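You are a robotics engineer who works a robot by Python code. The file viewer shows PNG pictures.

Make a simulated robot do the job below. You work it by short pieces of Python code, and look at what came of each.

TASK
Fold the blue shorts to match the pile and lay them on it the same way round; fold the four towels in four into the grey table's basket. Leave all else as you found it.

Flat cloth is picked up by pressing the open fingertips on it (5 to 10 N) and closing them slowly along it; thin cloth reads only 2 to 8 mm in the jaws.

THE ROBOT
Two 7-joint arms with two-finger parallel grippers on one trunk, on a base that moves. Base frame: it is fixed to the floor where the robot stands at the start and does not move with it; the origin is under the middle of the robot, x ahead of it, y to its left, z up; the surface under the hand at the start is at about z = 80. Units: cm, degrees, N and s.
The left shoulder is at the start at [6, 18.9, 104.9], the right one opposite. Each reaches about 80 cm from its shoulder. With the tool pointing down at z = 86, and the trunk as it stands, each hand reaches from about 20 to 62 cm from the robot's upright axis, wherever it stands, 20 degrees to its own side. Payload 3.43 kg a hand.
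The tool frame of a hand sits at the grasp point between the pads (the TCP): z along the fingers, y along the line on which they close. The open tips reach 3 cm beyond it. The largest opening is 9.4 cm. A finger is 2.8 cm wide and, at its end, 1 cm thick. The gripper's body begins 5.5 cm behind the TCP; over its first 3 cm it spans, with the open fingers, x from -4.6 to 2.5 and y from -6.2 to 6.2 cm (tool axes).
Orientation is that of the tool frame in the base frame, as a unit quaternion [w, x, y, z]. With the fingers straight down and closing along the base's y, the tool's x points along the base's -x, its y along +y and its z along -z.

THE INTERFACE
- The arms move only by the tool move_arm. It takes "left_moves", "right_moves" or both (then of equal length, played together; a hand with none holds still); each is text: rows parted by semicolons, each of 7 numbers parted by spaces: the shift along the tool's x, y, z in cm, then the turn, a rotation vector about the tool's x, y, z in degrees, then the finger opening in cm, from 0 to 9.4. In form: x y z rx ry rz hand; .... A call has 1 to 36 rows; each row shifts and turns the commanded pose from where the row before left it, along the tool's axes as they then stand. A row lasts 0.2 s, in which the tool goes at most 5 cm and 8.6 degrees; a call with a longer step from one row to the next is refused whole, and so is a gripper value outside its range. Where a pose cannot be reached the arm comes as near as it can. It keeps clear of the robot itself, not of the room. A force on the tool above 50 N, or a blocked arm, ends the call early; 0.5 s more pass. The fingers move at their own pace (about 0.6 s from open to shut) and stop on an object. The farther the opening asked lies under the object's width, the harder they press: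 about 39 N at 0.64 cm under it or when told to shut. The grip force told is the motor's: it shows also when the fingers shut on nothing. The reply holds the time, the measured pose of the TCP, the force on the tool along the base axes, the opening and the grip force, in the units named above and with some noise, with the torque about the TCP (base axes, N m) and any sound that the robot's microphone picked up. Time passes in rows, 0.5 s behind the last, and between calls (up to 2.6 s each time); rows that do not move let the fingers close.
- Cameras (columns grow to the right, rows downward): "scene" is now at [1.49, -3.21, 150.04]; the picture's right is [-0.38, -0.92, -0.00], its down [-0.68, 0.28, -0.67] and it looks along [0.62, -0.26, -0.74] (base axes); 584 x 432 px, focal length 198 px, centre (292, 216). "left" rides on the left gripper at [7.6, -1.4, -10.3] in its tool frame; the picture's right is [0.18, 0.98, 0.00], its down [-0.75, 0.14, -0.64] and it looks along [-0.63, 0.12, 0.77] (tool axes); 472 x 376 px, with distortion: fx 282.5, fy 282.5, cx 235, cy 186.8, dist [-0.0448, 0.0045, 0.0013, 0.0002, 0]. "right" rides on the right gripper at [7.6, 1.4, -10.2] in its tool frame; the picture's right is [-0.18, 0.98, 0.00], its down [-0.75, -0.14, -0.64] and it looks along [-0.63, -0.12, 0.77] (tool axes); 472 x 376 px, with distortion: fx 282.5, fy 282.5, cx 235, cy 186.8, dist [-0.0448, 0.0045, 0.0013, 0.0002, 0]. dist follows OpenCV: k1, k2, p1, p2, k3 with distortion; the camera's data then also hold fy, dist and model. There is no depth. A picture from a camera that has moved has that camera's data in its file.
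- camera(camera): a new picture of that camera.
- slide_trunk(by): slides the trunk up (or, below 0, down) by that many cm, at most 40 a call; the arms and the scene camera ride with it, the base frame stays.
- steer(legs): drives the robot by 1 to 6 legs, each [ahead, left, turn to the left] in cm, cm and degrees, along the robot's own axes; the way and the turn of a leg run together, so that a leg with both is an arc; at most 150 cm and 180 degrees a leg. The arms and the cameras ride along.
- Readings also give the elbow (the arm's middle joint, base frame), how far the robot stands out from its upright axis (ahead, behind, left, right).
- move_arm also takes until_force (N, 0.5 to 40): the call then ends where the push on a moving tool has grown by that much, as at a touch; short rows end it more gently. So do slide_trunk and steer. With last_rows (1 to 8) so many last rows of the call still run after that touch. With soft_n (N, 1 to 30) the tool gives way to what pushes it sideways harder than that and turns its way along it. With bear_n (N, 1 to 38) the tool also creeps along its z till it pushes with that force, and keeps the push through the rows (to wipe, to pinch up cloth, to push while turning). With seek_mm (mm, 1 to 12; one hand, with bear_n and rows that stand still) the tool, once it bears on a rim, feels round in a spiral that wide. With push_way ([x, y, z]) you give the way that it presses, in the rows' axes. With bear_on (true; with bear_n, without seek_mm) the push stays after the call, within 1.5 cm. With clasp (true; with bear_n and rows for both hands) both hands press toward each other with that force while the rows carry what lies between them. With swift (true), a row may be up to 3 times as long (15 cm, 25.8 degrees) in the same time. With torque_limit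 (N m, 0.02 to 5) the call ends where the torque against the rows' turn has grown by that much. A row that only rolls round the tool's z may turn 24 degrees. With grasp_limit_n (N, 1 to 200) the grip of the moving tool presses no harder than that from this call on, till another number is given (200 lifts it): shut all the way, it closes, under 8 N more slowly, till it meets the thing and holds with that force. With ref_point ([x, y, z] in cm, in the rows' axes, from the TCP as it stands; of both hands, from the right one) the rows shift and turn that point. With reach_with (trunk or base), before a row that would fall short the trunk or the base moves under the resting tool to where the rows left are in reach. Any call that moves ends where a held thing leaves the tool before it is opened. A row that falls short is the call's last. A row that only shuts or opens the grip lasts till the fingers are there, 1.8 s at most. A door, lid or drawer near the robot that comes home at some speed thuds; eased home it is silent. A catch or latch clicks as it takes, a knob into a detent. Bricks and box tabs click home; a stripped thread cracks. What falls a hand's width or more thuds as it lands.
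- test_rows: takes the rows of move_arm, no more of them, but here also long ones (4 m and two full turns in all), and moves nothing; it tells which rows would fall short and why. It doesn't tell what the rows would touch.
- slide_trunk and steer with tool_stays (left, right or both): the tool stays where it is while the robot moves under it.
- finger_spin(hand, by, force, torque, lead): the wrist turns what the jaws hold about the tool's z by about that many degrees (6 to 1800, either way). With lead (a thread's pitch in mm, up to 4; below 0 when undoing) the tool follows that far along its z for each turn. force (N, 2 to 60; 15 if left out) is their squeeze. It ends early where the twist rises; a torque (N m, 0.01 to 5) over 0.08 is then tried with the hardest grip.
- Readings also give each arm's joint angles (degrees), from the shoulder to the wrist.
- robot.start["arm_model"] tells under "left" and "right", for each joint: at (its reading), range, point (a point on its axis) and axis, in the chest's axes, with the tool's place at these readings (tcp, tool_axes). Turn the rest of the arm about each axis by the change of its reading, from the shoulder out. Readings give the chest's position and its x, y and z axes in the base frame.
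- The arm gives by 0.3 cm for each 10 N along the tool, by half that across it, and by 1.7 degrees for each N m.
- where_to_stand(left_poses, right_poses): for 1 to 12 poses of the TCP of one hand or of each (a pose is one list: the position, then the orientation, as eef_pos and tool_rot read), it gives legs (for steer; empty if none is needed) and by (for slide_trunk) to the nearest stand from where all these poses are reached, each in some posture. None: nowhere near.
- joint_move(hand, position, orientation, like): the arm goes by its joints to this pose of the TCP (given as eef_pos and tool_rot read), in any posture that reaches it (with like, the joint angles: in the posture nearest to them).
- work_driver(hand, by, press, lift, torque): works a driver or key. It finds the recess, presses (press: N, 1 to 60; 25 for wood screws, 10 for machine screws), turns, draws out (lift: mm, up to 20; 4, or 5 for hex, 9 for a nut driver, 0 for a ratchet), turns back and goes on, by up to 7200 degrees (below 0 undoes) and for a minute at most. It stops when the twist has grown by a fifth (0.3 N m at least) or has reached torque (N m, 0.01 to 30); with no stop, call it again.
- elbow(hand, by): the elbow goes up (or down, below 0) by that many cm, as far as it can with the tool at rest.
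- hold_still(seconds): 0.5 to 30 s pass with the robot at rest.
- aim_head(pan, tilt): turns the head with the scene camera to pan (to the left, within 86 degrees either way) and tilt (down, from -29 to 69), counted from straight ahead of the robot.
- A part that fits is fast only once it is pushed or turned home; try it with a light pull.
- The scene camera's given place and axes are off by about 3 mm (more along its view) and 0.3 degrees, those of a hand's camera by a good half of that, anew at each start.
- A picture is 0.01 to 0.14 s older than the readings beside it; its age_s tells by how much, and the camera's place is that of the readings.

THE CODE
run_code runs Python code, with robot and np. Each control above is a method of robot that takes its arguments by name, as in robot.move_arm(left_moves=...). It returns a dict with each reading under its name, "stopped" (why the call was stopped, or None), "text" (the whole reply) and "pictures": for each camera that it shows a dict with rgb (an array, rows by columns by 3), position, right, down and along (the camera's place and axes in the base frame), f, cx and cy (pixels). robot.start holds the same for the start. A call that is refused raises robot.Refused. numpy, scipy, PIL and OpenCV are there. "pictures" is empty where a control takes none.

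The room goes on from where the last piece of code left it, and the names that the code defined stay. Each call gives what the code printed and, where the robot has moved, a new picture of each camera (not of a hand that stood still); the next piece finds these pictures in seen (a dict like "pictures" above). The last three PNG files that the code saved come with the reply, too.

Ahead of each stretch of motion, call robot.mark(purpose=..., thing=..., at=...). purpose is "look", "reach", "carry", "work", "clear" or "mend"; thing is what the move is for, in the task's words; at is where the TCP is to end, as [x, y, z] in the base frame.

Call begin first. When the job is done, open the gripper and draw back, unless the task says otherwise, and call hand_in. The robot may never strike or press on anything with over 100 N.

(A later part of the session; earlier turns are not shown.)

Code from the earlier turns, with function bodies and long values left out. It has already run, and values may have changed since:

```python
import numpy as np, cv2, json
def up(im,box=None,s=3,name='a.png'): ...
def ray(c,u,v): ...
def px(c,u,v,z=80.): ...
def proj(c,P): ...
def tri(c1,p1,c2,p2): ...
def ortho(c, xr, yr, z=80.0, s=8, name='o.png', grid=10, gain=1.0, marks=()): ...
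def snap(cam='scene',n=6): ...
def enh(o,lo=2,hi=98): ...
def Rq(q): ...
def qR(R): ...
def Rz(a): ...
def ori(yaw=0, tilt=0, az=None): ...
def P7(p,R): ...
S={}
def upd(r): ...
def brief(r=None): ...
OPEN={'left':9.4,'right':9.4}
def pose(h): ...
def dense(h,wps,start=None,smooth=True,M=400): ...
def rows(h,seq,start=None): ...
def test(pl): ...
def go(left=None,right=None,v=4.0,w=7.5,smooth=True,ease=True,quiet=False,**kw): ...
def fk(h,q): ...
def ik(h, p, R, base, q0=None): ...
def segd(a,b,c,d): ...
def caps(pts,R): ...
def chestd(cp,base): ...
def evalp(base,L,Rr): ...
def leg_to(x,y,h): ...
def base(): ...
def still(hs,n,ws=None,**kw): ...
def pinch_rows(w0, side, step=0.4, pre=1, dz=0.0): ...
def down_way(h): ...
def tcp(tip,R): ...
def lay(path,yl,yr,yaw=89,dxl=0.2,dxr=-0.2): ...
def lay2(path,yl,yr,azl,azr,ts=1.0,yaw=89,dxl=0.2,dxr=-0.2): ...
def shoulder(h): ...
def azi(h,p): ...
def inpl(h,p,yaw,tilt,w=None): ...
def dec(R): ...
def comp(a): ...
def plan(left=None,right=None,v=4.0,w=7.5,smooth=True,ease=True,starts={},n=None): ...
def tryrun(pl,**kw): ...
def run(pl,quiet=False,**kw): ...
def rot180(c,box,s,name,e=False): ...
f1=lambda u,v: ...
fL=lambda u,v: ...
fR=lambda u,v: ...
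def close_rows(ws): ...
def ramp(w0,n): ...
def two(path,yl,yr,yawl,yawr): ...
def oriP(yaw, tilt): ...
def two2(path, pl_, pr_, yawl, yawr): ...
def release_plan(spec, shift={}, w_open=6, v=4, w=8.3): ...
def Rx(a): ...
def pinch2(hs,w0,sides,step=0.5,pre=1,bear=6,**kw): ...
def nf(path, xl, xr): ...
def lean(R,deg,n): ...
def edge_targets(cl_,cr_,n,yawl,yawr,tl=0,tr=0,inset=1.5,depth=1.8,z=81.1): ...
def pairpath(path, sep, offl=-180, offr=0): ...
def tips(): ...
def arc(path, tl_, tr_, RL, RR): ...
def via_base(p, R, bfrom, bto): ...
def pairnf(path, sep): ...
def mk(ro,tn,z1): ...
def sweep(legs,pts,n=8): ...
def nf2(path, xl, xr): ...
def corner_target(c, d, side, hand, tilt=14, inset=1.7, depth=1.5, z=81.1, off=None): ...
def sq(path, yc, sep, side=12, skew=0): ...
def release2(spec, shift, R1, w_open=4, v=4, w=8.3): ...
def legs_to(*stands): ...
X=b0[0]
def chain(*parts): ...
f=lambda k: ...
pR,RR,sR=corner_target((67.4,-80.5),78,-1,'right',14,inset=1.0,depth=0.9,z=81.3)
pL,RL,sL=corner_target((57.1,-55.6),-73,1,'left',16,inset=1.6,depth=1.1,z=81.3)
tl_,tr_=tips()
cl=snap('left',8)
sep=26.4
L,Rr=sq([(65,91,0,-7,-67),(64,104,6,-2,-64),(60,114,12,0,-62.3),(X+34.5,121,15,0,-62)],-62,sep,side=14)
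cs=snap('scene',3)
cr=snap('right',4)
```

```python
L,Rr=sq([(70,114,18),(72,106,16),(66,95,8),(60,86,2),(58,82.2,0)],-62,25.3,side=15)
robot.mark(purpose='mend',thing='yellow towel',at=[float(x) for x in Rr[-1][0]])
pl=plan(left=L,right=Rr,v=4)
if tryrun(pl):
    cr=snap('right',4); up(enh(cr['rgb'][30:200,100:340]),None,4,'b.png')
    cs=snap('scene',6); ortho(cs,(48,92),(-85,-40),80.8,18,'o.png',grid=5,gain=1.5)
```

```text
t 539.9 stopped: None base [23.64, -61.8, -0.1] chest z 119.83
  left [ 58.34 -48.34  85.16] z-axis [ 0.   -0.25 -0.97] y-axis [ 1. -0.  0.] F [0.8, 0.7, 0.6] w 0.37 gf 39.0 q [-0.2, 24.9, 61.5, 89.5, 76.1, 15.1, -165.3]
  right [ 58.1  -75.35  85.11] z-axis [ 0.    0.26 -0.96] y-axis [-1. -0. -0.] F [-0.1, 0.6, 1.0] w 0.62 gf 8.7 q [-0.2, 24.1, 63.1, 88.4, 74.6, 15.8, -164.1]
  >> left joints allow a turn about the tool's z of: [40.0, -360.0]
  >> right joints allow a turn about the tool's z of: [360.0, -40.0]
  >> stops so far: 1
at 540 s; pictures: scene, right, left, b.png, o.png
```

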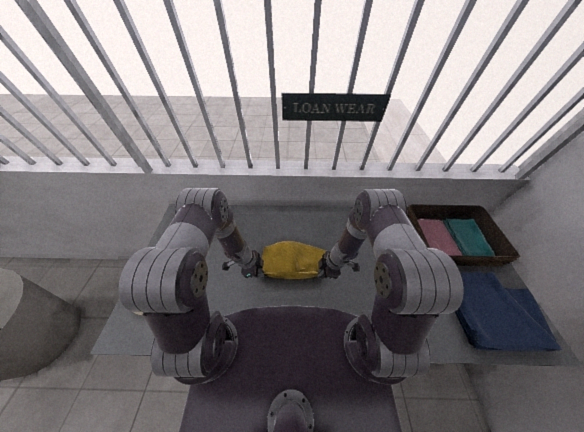

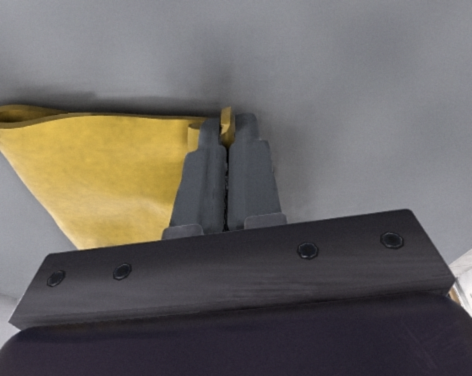

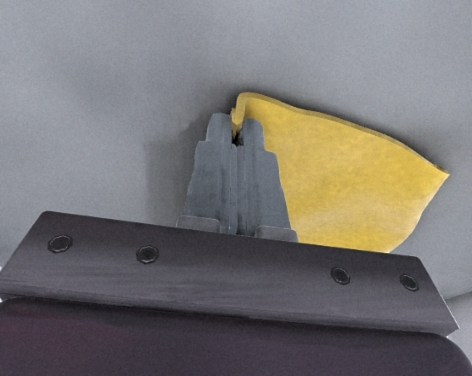

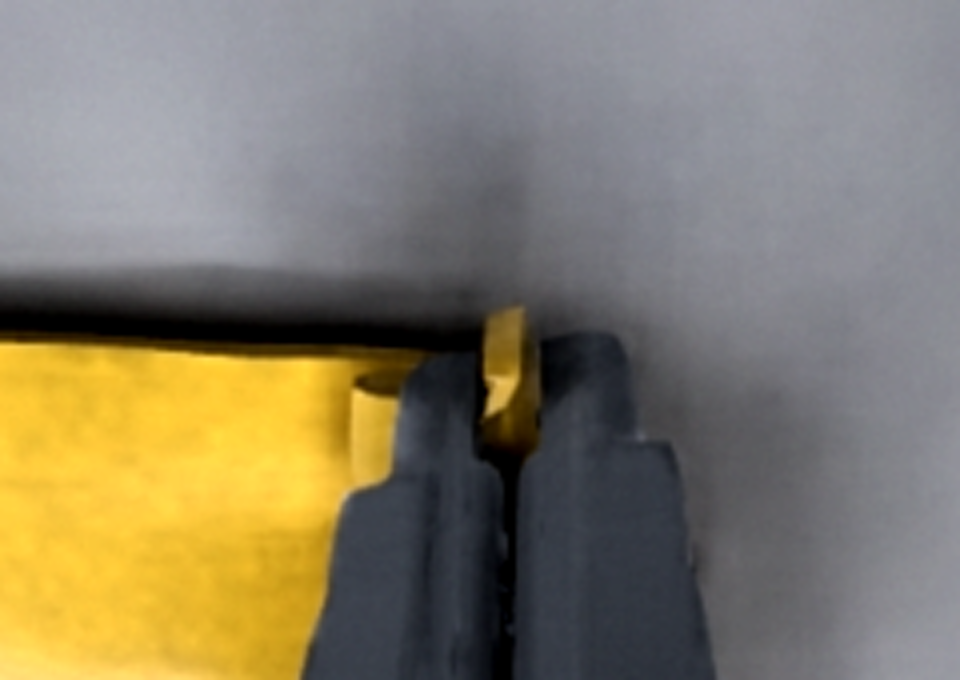

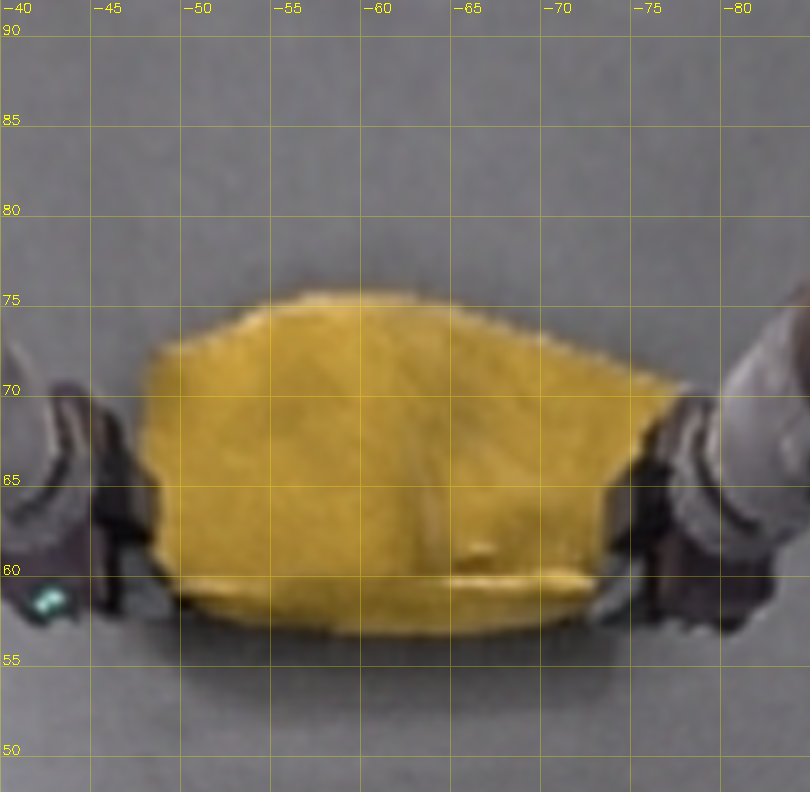

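```python
b,Rb=pose('right'); a,Ra=pose('left')
RLp=lean(oriP(-80,14),6,(-1,0))
pl=release_plan({'right':[(b+[0,-1,5.5],Rb,3.6)]},w_open=4.2,shift={'right':[-0.6,0,0.5]})
n=len(pl['right']); pl['left']=[(a,Ra,0)]*n
st={h:pl[h][-1][:2] for h in pl}; old=OPEN['right']; OPEN['right']=3.6
q=plan(left=[(tcp([57,-47,92],RLp),RLp),(tcp([55.5,-43.5,99],RLp),RLp)],right=[(b+[0,-0.5,6.5],Rb,3.6),(b+[0,0.5,7],Rb,3.6)],starts=st,v=3.5); OPEN['right']=old
pl={h:pl[h]+q[h] for h in pl}
robot.mark(purpose='mend',thing='yellow towel',at=[55.5,-43,102])
if tryrun(pl):
    cr=snap('right',4); up(enh(cr['rgb'][0:240,60:400]),None,3,'b.png')
    cs=snap('scene',6); up(enh(cs['rgb'][220:310,230:350]),None,8,'a.png')
```

```text
t 543.3 stopped: None base [23.64, -61.8, -0.1] chest z 120.06
  left [ 55.64 -42.72 101.82] z-axis [-0.06 -0.24 -0.97] y-axis [ 0.98  0.17 -0.1 ] F [0.7, 0.2, -0.4] w 0.37 gf 39.0 q [11.1, 13.1, 22.4, 126.8, 29.8, 26.9, -118.0]
  right [ 58.12 -74.82  92.12] z-axis [-0.    0.26 -0.97] y-axis [-1. -0.  0.] F [-0.1, 0.6, 0.4] w 3.72 gf 0.0 q [-1.3, 12.6, 57.1, 99.3, 55.5, 18.5, -143.1]
  >> left joints allow a turn about the tool's z of: [60.0, -290.0]
  >> right joints allow a turn about the tool's z of: [360.0, -50.0]
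  >> stops so far: 1
at 543 s; pictures: scene, right, left, b.png, a.png
```

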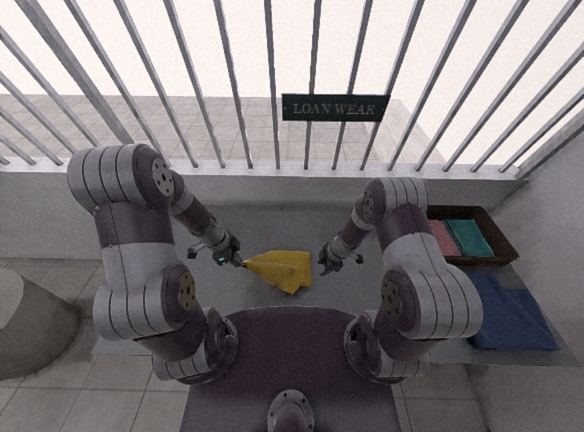

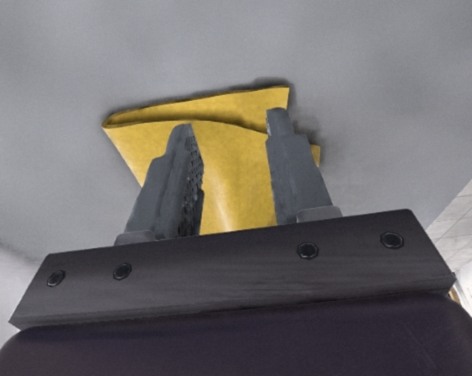

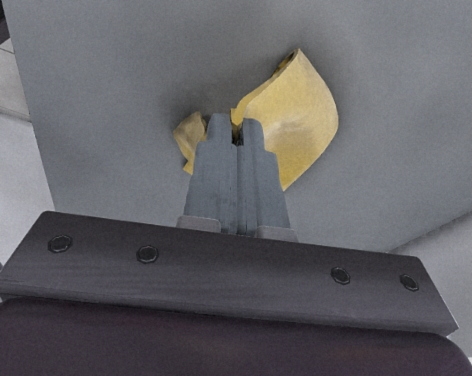

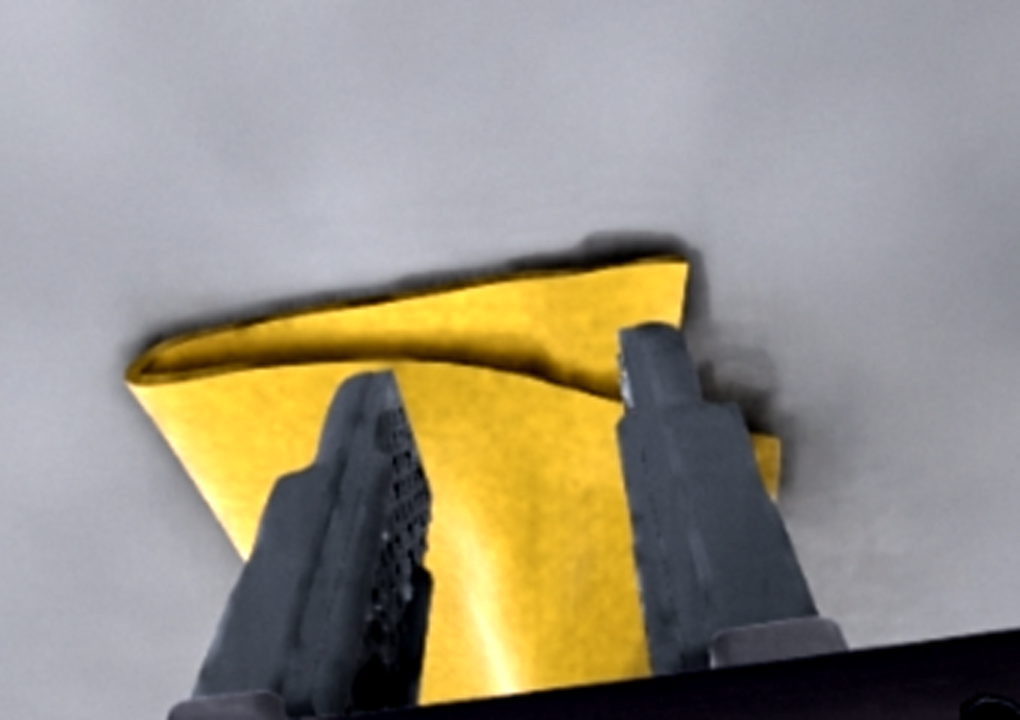

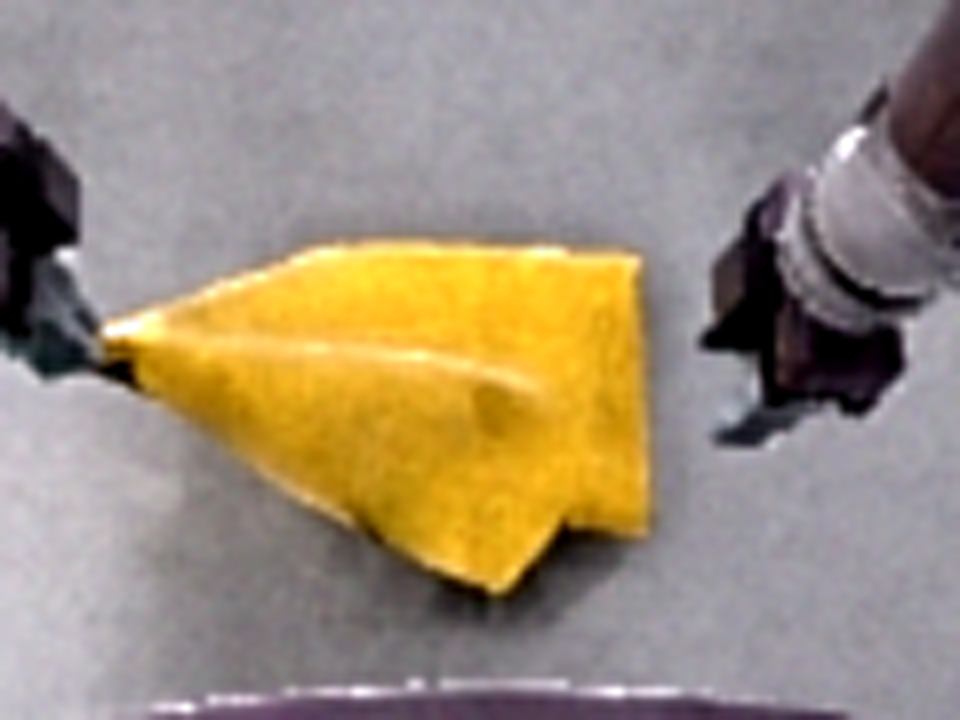

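```python
TR=px(cs,292.5,294.4,80.4); print(TR,px(cr,320,146,80.4),tri(cs,(292.5,294.4),cr,(320,146)))
RLp=lean(oriP(-100,14),4,(-1,0))
RR=lean(oriP(72,-8),4,(-1,0)); pR=tcp([TR[0]+2,TR[1]+0.3,85],RR)
print(np.round(ik('right',pR,RR,base(),q0=np.array([-40,20,60,90,0,15,-30.]))[0]))
b,Rb=pose('right'); Rm=lean(oriP(80,0),9,(-1,0))
pl=plan(left=[(tcp([56.5,-39.5,92],RLp),RLp),(tcp([58,-37.0,85],RLp),RLp)],right=[(tcp([55,-69,88],Rm),Rm,3.6),(pR,RR,3.6)],v=3)
robot.mark(purpose='mend',thing='yellow towel',at=[float(x) for x in pR])
if tryrun(pl):
    cr=snap('right',6); ortho(cr,(44,62),(-74,-52),80.4,36,'a.png',grid=2)
```

```text
[ 50.37983572 -62.0673108   80.4       ] [ 50.76471591 -62.12443657  80.4       ] (array([ 50.58321628, -62.00060423,  80.19564463]), np.float64(0.3067540907304609))
[-41.  26.  56.  84.  -3.  25. -28.]
t 546.2 stopped: None base [23.64, -61.8, -0.1] chest z 120.08
  left [ 58.38 -36.33  87.92] z-axis [-0.11 -0.24 -0.96] y-axis [ 0.98 -0.17 -0.07] F [1.0, 0.4, 0.1] w 0.37 gf 38.6 q [21.0, 37.7, 34.4, 101.1, 32.4, 20.8, -151.6]
  right [ 52.68 -61.4   87.96] z-axis [-0.12 -0.13 -0.98] y-axis [-0.95  0.31  0.07] F [-0.1, 0.0, -0.2] w 3.72 gf 0.1 q [-41.4, 48.0, 14.8, 112.5, -4.9, 14.5, -26.3]
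  >> left joints allow a turn about the tool's z of: [20.0, -330.0]
  >> right joints allow a turn about the tool's z of: [190.0, -150.0]
  >> stops so far: 1
at 546 s; pictures: scene, right, left, a.png
```

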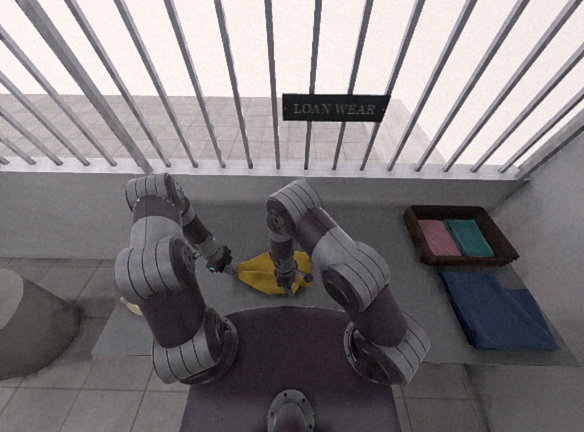

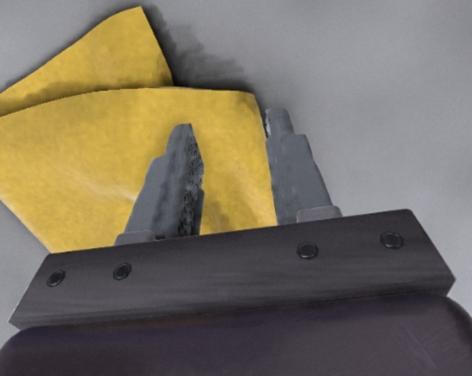

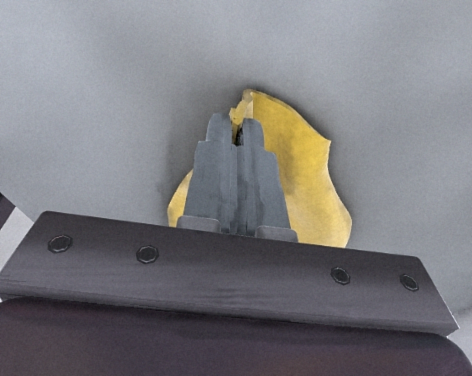

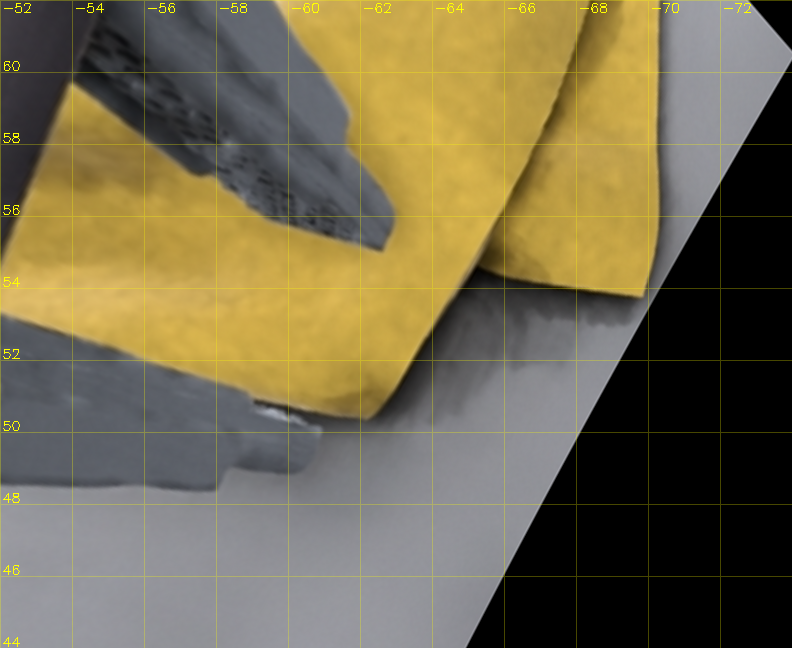

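```python
cr=snap('right',12); up(enh(cr['rgb'][60:170,170:310]),None,7,'a.png')
cs=snap('scene',8); up(enh(cs['rgb'][235:305,225:325]),None,10,'b.png')
```

```text
at 546 s; pictures: a.png, b.png
```

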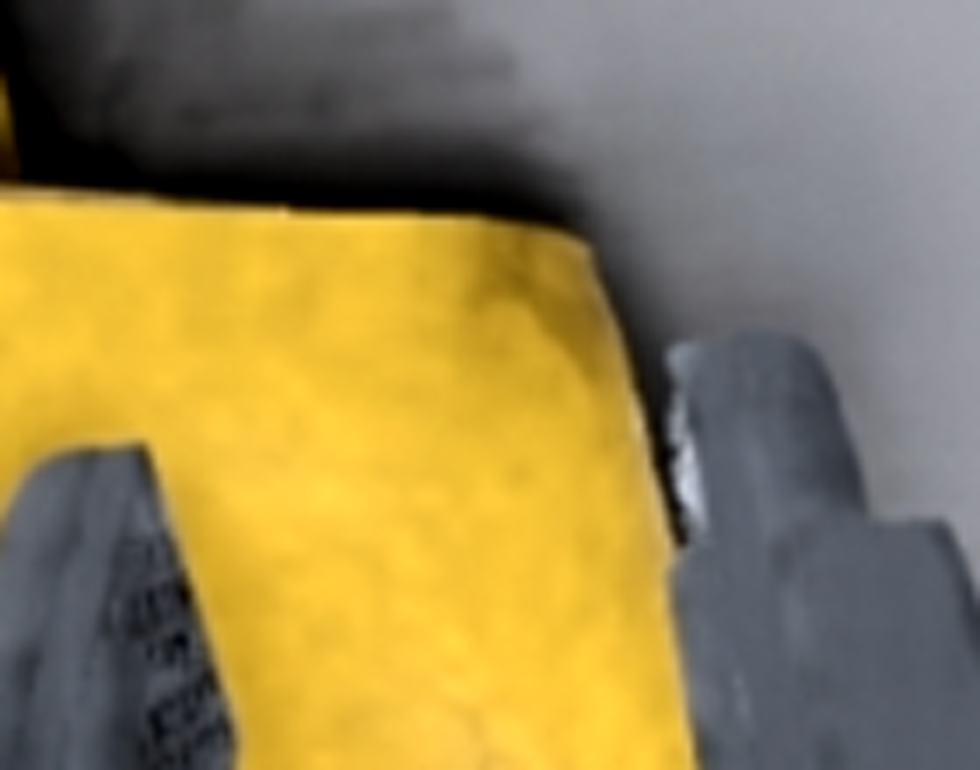

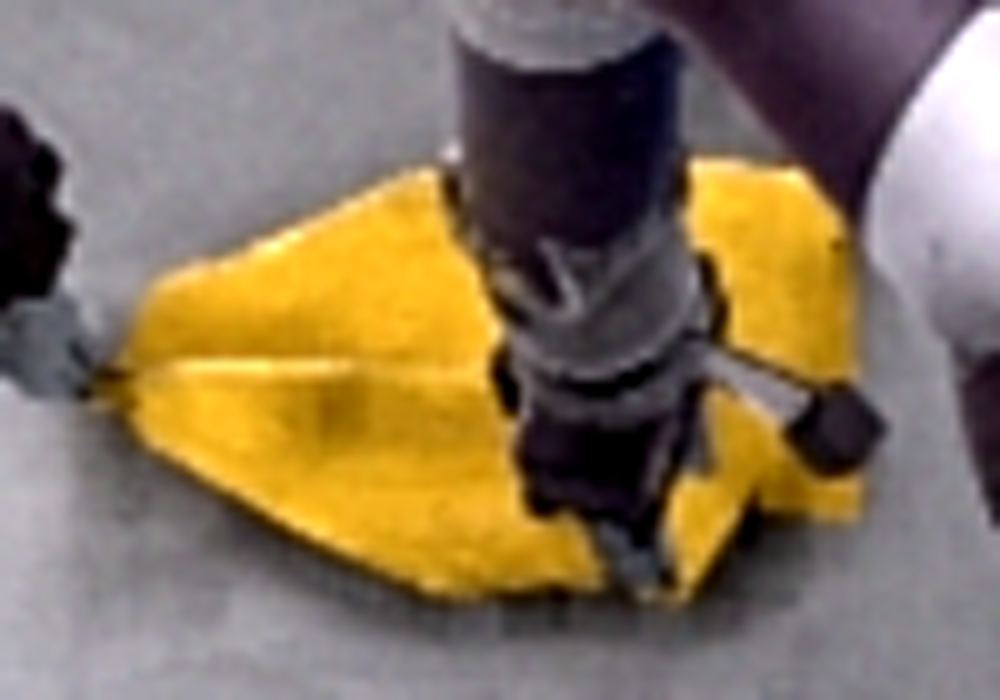

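```python
e=np.array([np.cos(np.radians(83)),np.sin(np.radians(83)),0]); n=np.array([e[1],-e[0],0])
RR=lean(oriP(83,-12),2,(-1,0)); t=np.array([53.8,-69.85,81.3])+1.3*e+1.2*n; pR=tcp(t,RR); sR=int(np.sign(RR[:,1]@n))
robot.mark(purpose='mend',thing='yellow towel',at=[float(x) for x in pR])
if tryrun(plan(right=[(pR+[-0.3,0.5,2.5],RR,3.6),(pR,RR,3.6)],v=2.8)):
    if abs(S['right_joint angles'][5])>7: r=pinch2(['right'],3.6,[sR],pre=5,bear=7)
print(tips())
```

```text
t 547.8 stopped: None base [23.64, -61.8, -0.1] chest z 120.08
  left [ 58.36 -36.3   87.9 ] z-axis [-0.11 -0.24 -0.96] y-axis [ 0.98 -0.17 -0.07] F [0.9, 0.3, 0.0] w 0.37 gf 38.6 q [21.0, 37.7, 34.5, 101.1, 32.4, 20.7, -151.7]
  right [ 55.3  -68.13  84.21] z-axis [-0.06 -0.21 -0.98] y-axis [-0.99  0.12  0.03] F [-0.3, -0.1, -0.3] w 3.72 gf 0.0 q [-32.5, 48.1, 27.2, 105.1, -43.2, 12.1, -7.4]
  >> right joints allow a turn about the tool's z of: [200.0, -180.0]
  >> stops so far: 1
t 550.3 stopped: None base [23.64, -61.8, -0.1] chest z 120.09
  left [ 58.34 -36.31  87.91] z-axis [-0.11 -0.24 -0.96] y-axis [ 0.98 -0.17 -0.07] F [1.0, 0.3, -0.2] w 0.37 gf 38.7 q [21.0, 37.8, 34.4, 101.0, 32.3, 20.8, -151.6]
  right [ 56.63 -68.48  83.63] z-axis [-0.06 -0.21 -0.98] y-axis [-0.99  0.13  0.03] F [-1.9, -0.3, 7.1] w 0.4 gf 38.5 q [-30.7, 50.4, 25.6, 103.4, -42.5, 12.8, -10.0]
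  >> right joints allow a turn about the tool's z of: [210.0, -170.0]
  >> stops so far: 1
[array([ 58.01190588, -37.04291189,  85.01946468]), array([ 56.46055914, -69.09931631,  80.69951589])]
at 550 s; pictures: scene, right
```

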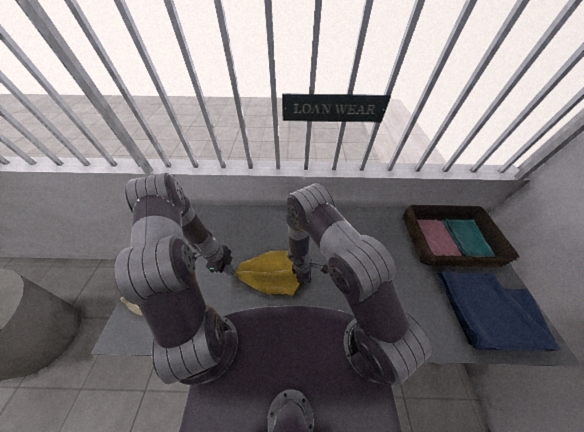

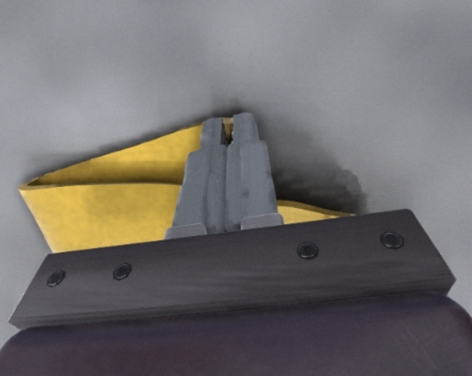

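```python
sep=42
Rm=lean(oriP(87,-4),6,(-1,0)); Lm=lean(oriP(-95,12),3,(-1,0))
L,Rr=sq([(56.5,110,4)],-60,sep,side=10)
pl=plan(left=[(tcp([57.5,-37.5,96],Lm),Lm)]+L,right=[(tcp([56.3,-73,94],Rm),Rm)]+Rr,v=4)
robot.mark(purpose='mend',thing='yellow towel',at=[float(x) for x in Rr[-1][0]])
tryrun(pl)
robot.camera(camera='scene')
cs=snap('scene',3); up(enh(cs['rgb'][200:310,210:370]),None,6,'a.png')
```

```text
t 552.9 stopped: None base [23.64, -61.8, -0.1] chest z 119.73
  left [ 56.23 -38.6  112.9 ] z-axis [ 0.07 -0.17 -0.98] y-axis [ 1.   -0.    0.07] F [0.4, 0.1, -0.5] w 0.37 gf 38.9 q [17.9, -4.6, 15.0, 126.7, 15.7, 43.3, -119.7]
  right [ 56.46 -81.51 112.76] z-axis [ 0.07  0.17 -0.98] y-axis [-1.    0.   -0.07] F [-0.1, 0.8, 0.0] w 0.4 gf 38.5 q [9.5, 4.8, -2.9, 137.7, 16.4, 39.5, -112.6]
  >> left joints allow a turn about the tool's z of: [50.0, -290.0]
  >> right joints allow a turn about the tool's z of: [280.0, -60.0]
  >> stops so far: 1
at 553 s; pictures: scene, right, left, a.png
```

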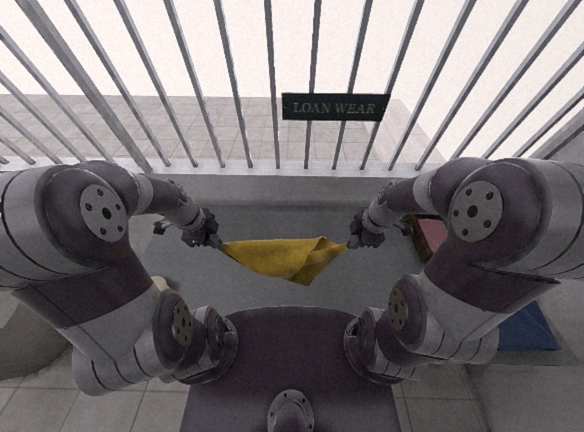

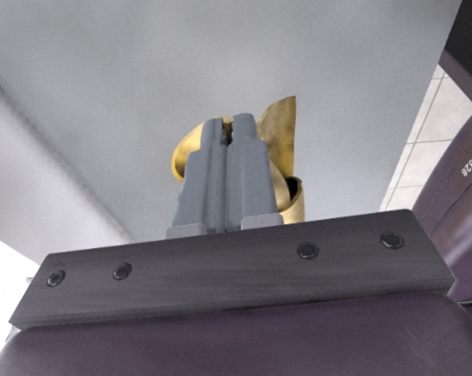

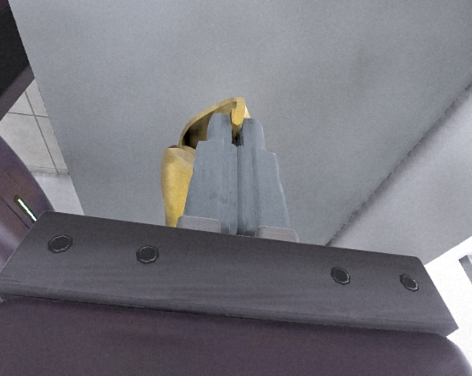

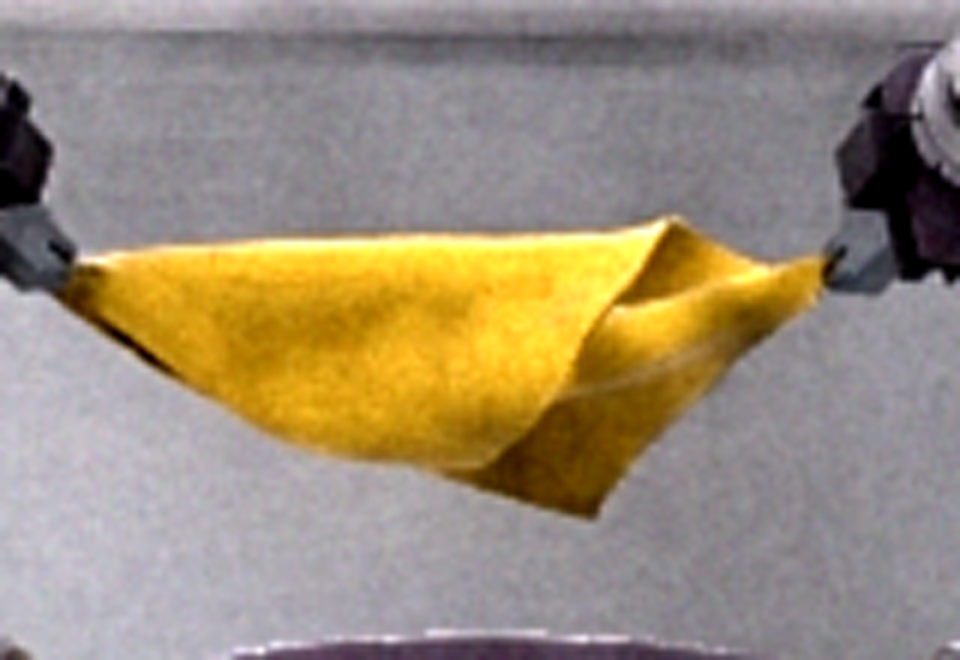

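```python
L,Rr=sq([(58.5,106.5,5),(64.5,103,7),(70.5,98.5,10),(77.5,90.5,14),(83.5,82.6,17)],-60,sep,side=10)
robot.mark(purpose='mend',thing='yellow towel',at=[float(x) for x in Rr[-1][0]])
tryrun(plan(left=L,right=Rr,v=3.8))
cs=snap('scene',8); ortho(cs,(48,92),(-88,-33),80.5,17,'o.png',grid=5,gain=1.5)
```

```text
t 556.1 stopped: None base [23.64, -61.8, -0.1] chest z 119.82
  left [ 82.74 -38.45  85.6 ] z-axis [ 0.29 -0.17 -0.94] y-axis [0.96 0.   0.29] F [0.9, -0.1, 0.4] w 0.34 gf 39.1 q [10.0, 62.1, 18.5, 68.3, 39.7, 20.0, -137.4]
  right [ 82.65 -81.41  85.46] z-axis [ 0.29  0.17 -0.94] y-axis [-0.96 -0.   -0.29] F [0.2, 1.2, 0.3] w 0.4 gf 38.7 q [5.0, 66.8, 7.6, 77.1, 44.1, 16.7, -138.0]
  >> left joints allow a turn about the tool's z of: [40.0, -310.0]
  >> right joints allow a turn about the tool's z of: [310.0, -40.0]
  >> stops so far: 1
at 556 s; pictures: scene, right, left, o.png
```

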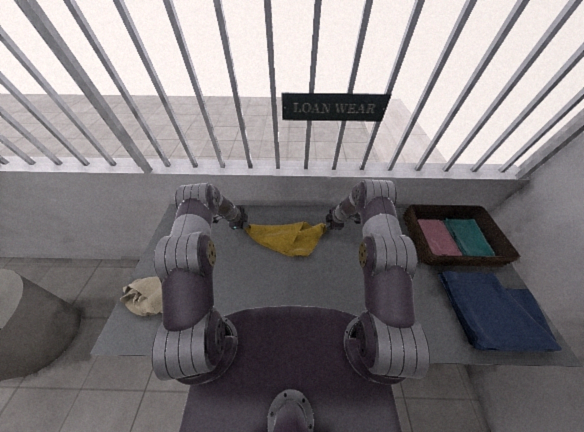

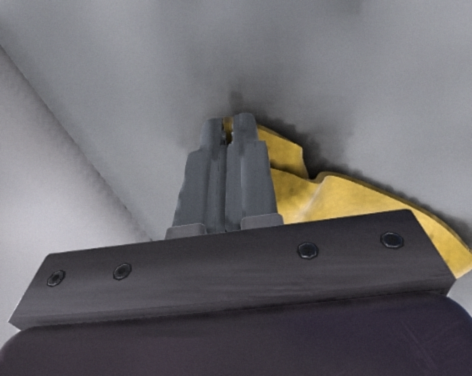

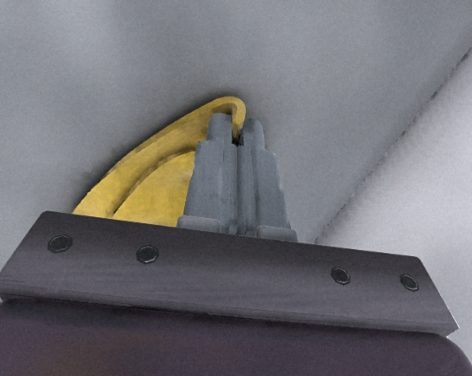

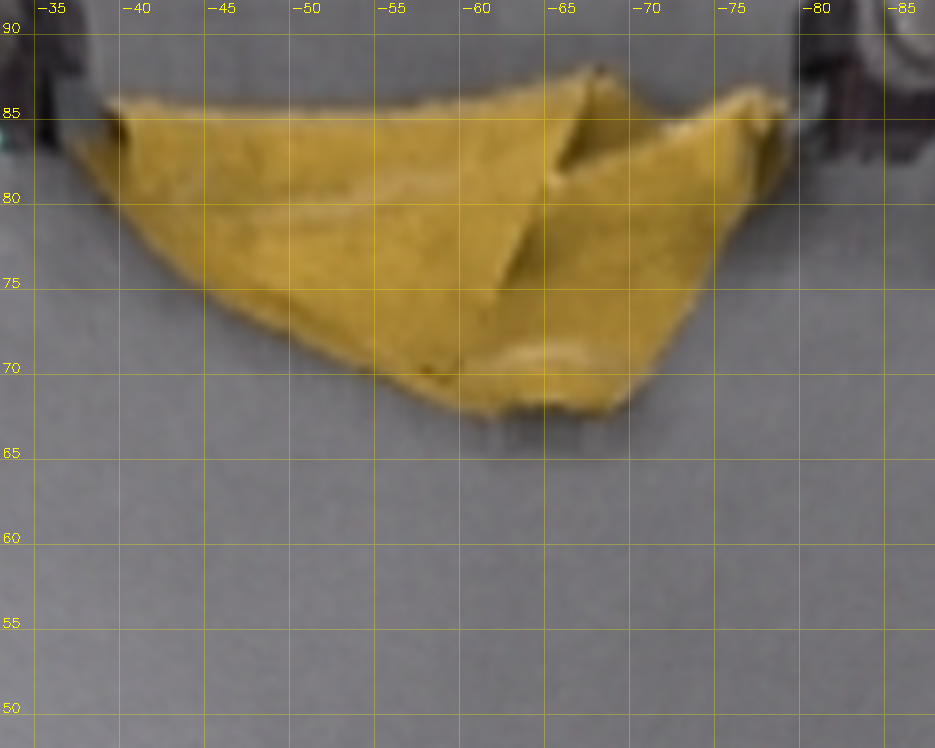

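```python
L,Rr=sq([(81,94,16),(80,107,18)],-60,sep,side=10)
robot.mark(purpose='mend',thing='yellow towel',at=[float(x) for x in Rr[-1][0]])
tryrun(plan(left=L,right=Rr,v=3.5))
```

```text
t 559.0 stopped: None base [23.64, -61.8, -0.1] chest z 119.82
  left [ 79.02 -38.41 109.74] z-axis [ 0.3  -0.17 -0.94] y-axis [ 0.95 -0.    0.3 ] F [1.1, -0.3, -0.2] w 0.34 gf 38.9 q [10.9, 27.9, 12.2, 89.7, 22.2, 36.5, -118.7]
  right [ 79.11 -81.54 109.82] z-axis [ 0.3   0.17 -0.94] y-axis [-0.95 -0.   -0.31] F [0.5, 1.3, -0.1] w 0.4 gf 39.0 q [5.6, 33.1, 0.5, 97.7, 21.3, 33.6, -113.8]
  >> left joints allow a turn about the tool's z of: [50.0, -290.0]
  >> right joints allow a turn about the tool's z of: [280.0, -60.0]
  >> stops so far: 1
at 559 s; pictures: scene, right, left
```

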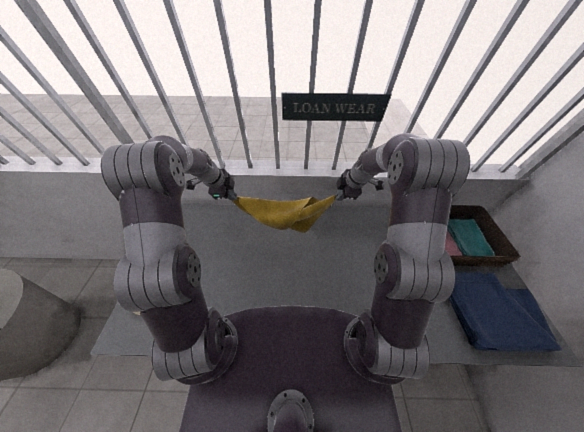

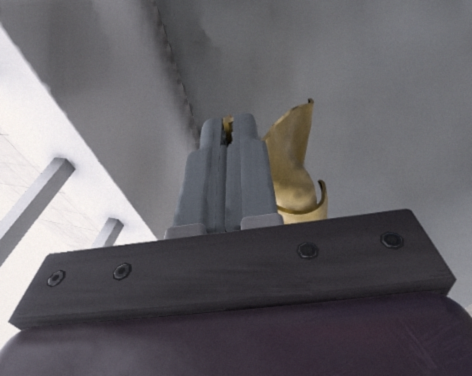

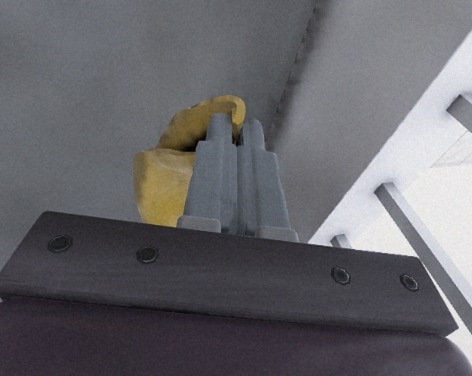

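```python
cs=snap('scene',6); cl=snap('left',4); cr=snap('right',4)
up(enh(cs['rgb'][170:260,220:360]),None,7,'a.png'); up(cl['rgb'],(60,0,330,230),3,'b.png'); up(cr['rgb'],(150,0,420,230),3,'c.png')
```

```text
at 561 s; pictures: a.png, b.png, c.png
```

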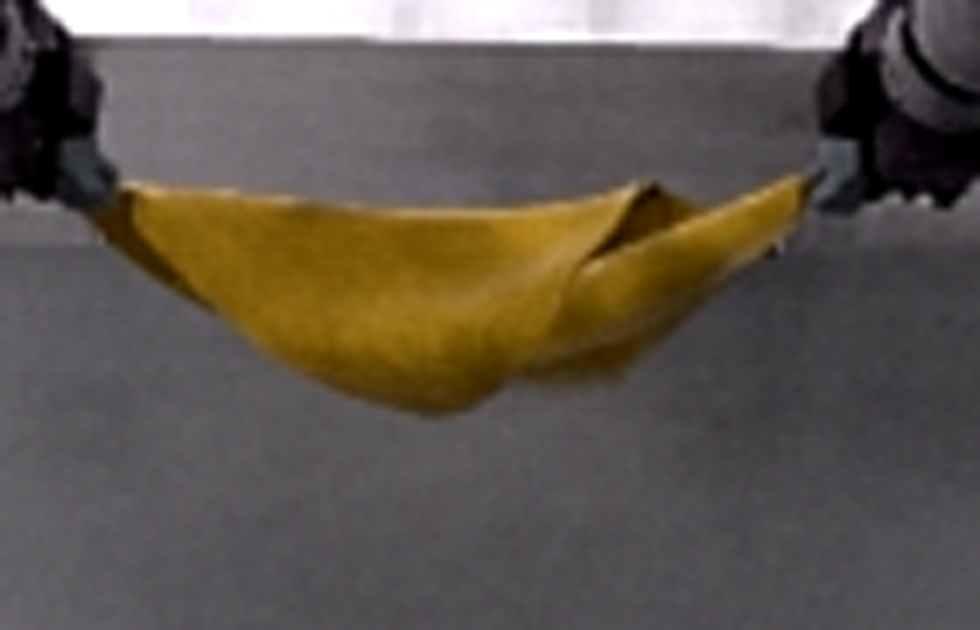

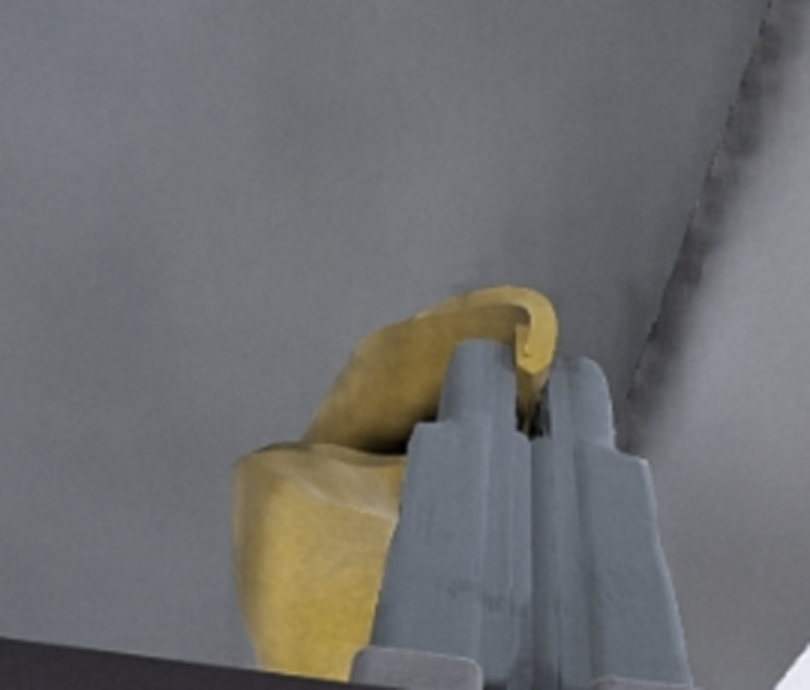

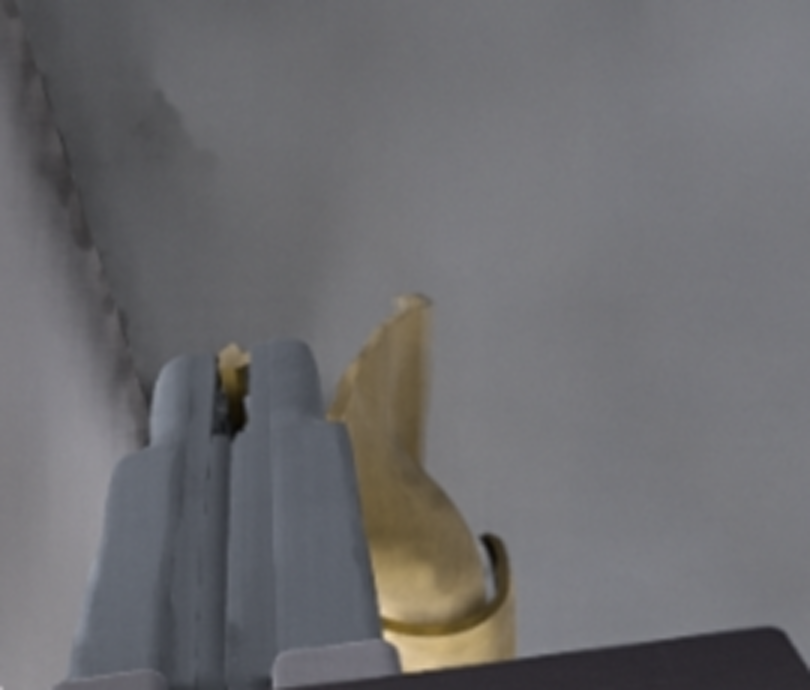

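```python
def tipof(c,box,col='y'):
    im=c['rgb'].astype(int)[box[1]:box[3],box[0]:box[2]]; m=(im[...,0]-im[...,2]>28)
    v,u=np.nonzero(m); i=v<=v.min()+1; return (u[i].mean()+box[0],v.min()+box[1])
for i in range(4):
    cr=snap('right',1); print(tipof(cr,(262,40,360,160)))
cs=snap('scene',4); up(enh(cs['rgb'][190:250,260:340]),None,12,'a.png')
```

```text
(np.float64(284.5), np.int64(99))
(np.float64(284.8181818181818), np.int64(99))
(np.float64(284.8181818181818), np.int64(99))
(np.float64(284.8888888888889), np.int64(99))
at 563 s; pictures: a.png
```

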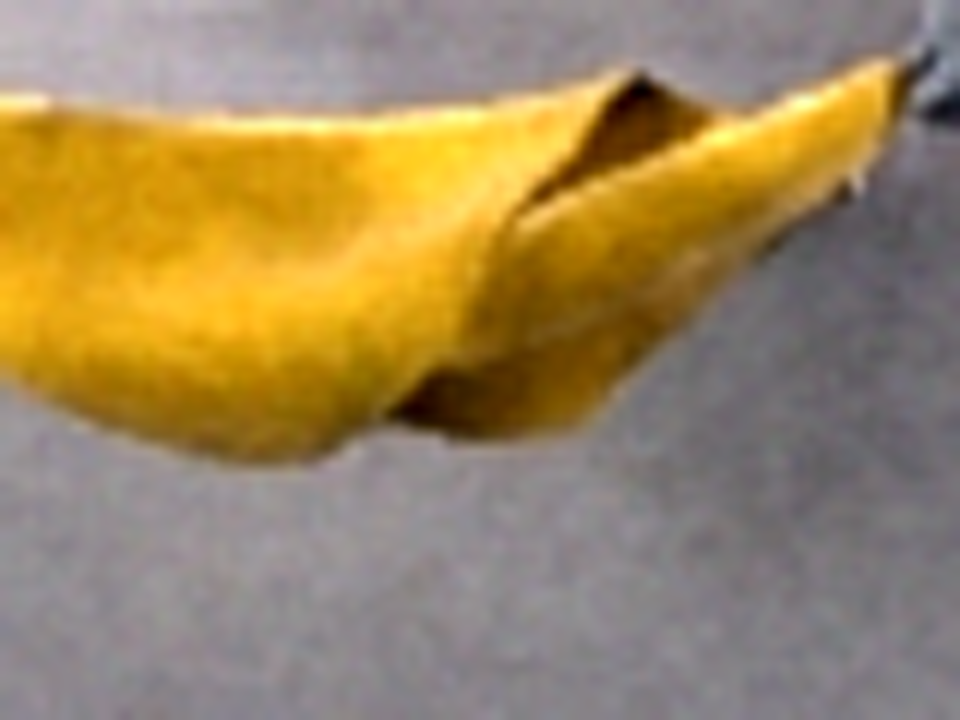

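```python
P,e_=tri(cr,(285,99),cs,(307,225.5)); print(P,e_)
zc=107-(P[2]-80.3); print(zc)
L,Rr=sq([(78.5,zc+0.8,17),(73,zc-1.8,14),(68,zc-5.3,10),(61.5,89.5,3),(56.5,82.8,-3)],-60,sep,side=14)
tryrun(plan(left=L,right=Rr,v=2.6))
cs=snap('scene',8); ortho(cs,(48,92),(-88,-33),80.5,17,'o.png',grid=5,gain=1.5)
```

```text
[ 81.28228892 -69.15097375  85.74492367] 0.17951265090841587
101.55507633088534
t 566.9 stopped: None base [23.64, -61.8, -0.1] chest z 119.85
  left [ 56.79 -38.27  85.61] z-axis [-0.04 -0.25 -0.97] y-axis [ 1.   -0.   -0.04] F [1.1, 0.4, 0.3] w 0.37 gf 39.2 q [19.7, 32.8, 47.6, 97.9, 55.8, 15.5, -165.0]
  right [ 56.77 -81.62  85.59] z-axis [-0.05  0.25 -0.97] y-axis [-1.   -0.    0.05] F [0.0, 0.7, 0.6] w 0.4 gf 38.7 q [12.0, 33.4, 46.3, 100.5, 67.7, 14.5, -169.6]
  >> left joints allow a turn about the tool's z of: [40.0, -360.0]
  >> right joints allow a turn about the tool's z of: [360.0, -40.0]
  >> stops so far: 1
at 567 s; pictures: scene, right, left, o.png
```

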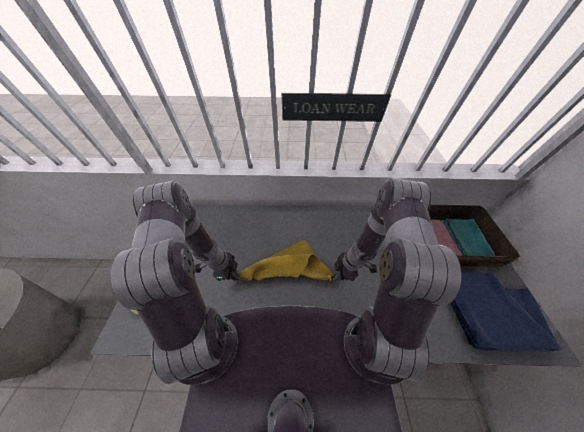

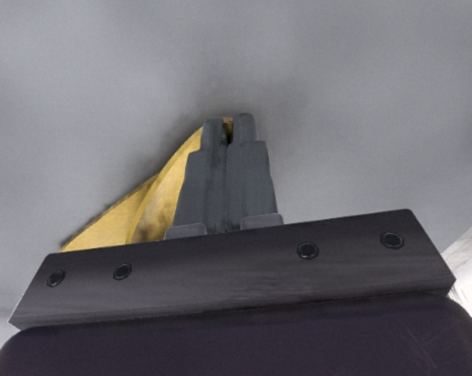

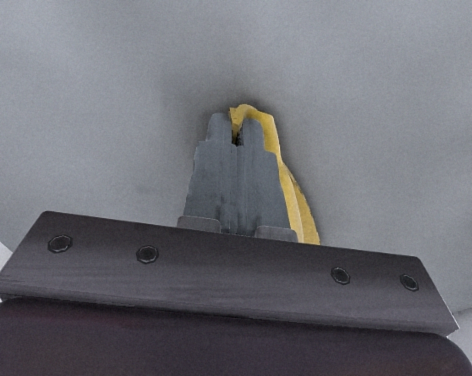

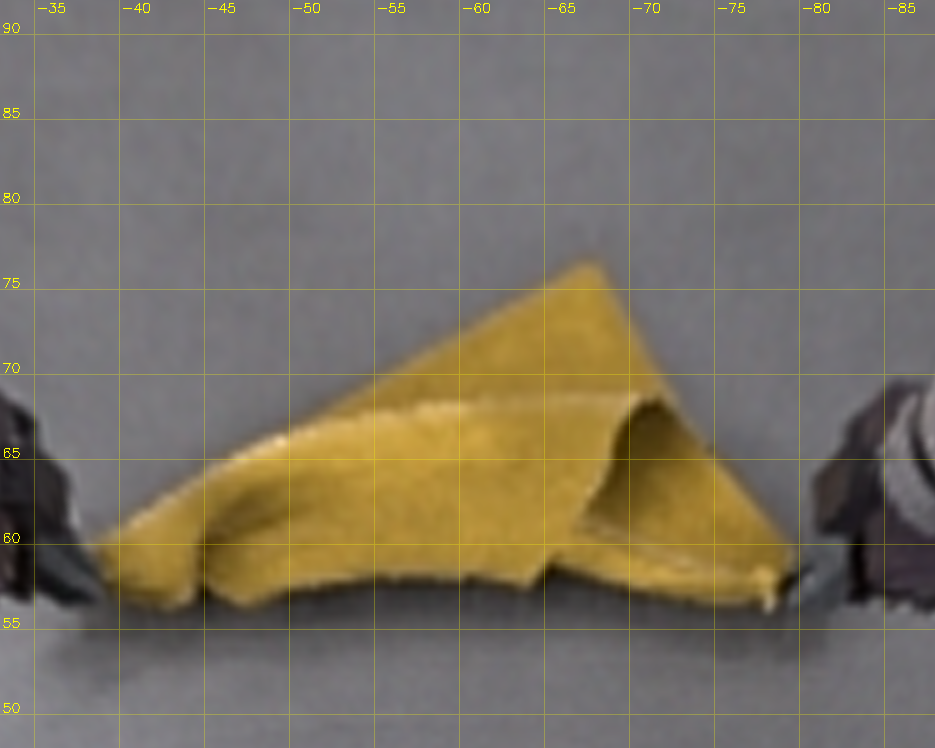

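```python
pL,RL,sL=corner_target((77.0,-68.5),-149,-1,'left',-4,inset=1.7,depth=1.2,z=81.3)
a,Ra=pose('left')
robot.mark(purpose='mend',thing='yellow towel',at=[float(x) for x in pL])
pl=release_plan({'left':[(a+[0,1,5],Ra,3.6),(pL+[-4,8,8],ori(-135,3,-60),3.6),(pL+[0,0,3.5],RL,3.6)]},w_open=4,shift={'left':[-0.8,0.3,0.6]})
if tryrun(pl):
    cl=snap('left',6); ortho(cl,(66,82),(-77,-61),80.4,40,'b.png',grid=2)
```

```text
t 571.0 stopped: None base [23.64, -61.8, -0.1] chest z 120.02
  left [ 74.88 -68.72  87.59] z-axis [ 0.03  0.08 -1.  ] y-axis [ 0.51 -0.86 -0.06] F [0.4, 0.0, 0.1] w 3.56 gf 0.0 q [-31.7, 67.5, 11.8, 58.0, -7.3, 43.9, -111.9]
  right [ 56.74 -81.72  85.59] z-axis [-0.05  0.25 -0.97] y-axis [-1.    0.    0.05] F [0.0, 0.6, 0.6] w 0.4 gf 38.6 q [12.0, 33.2, 46.9, 100.2, 68.1, 14.5, -170.0]
  >> left joints allow a turn about the tool's z of: [60.0, -280.0]
  >> stops so far: 1
at 571 s; pictures: scene, left, b.png
```

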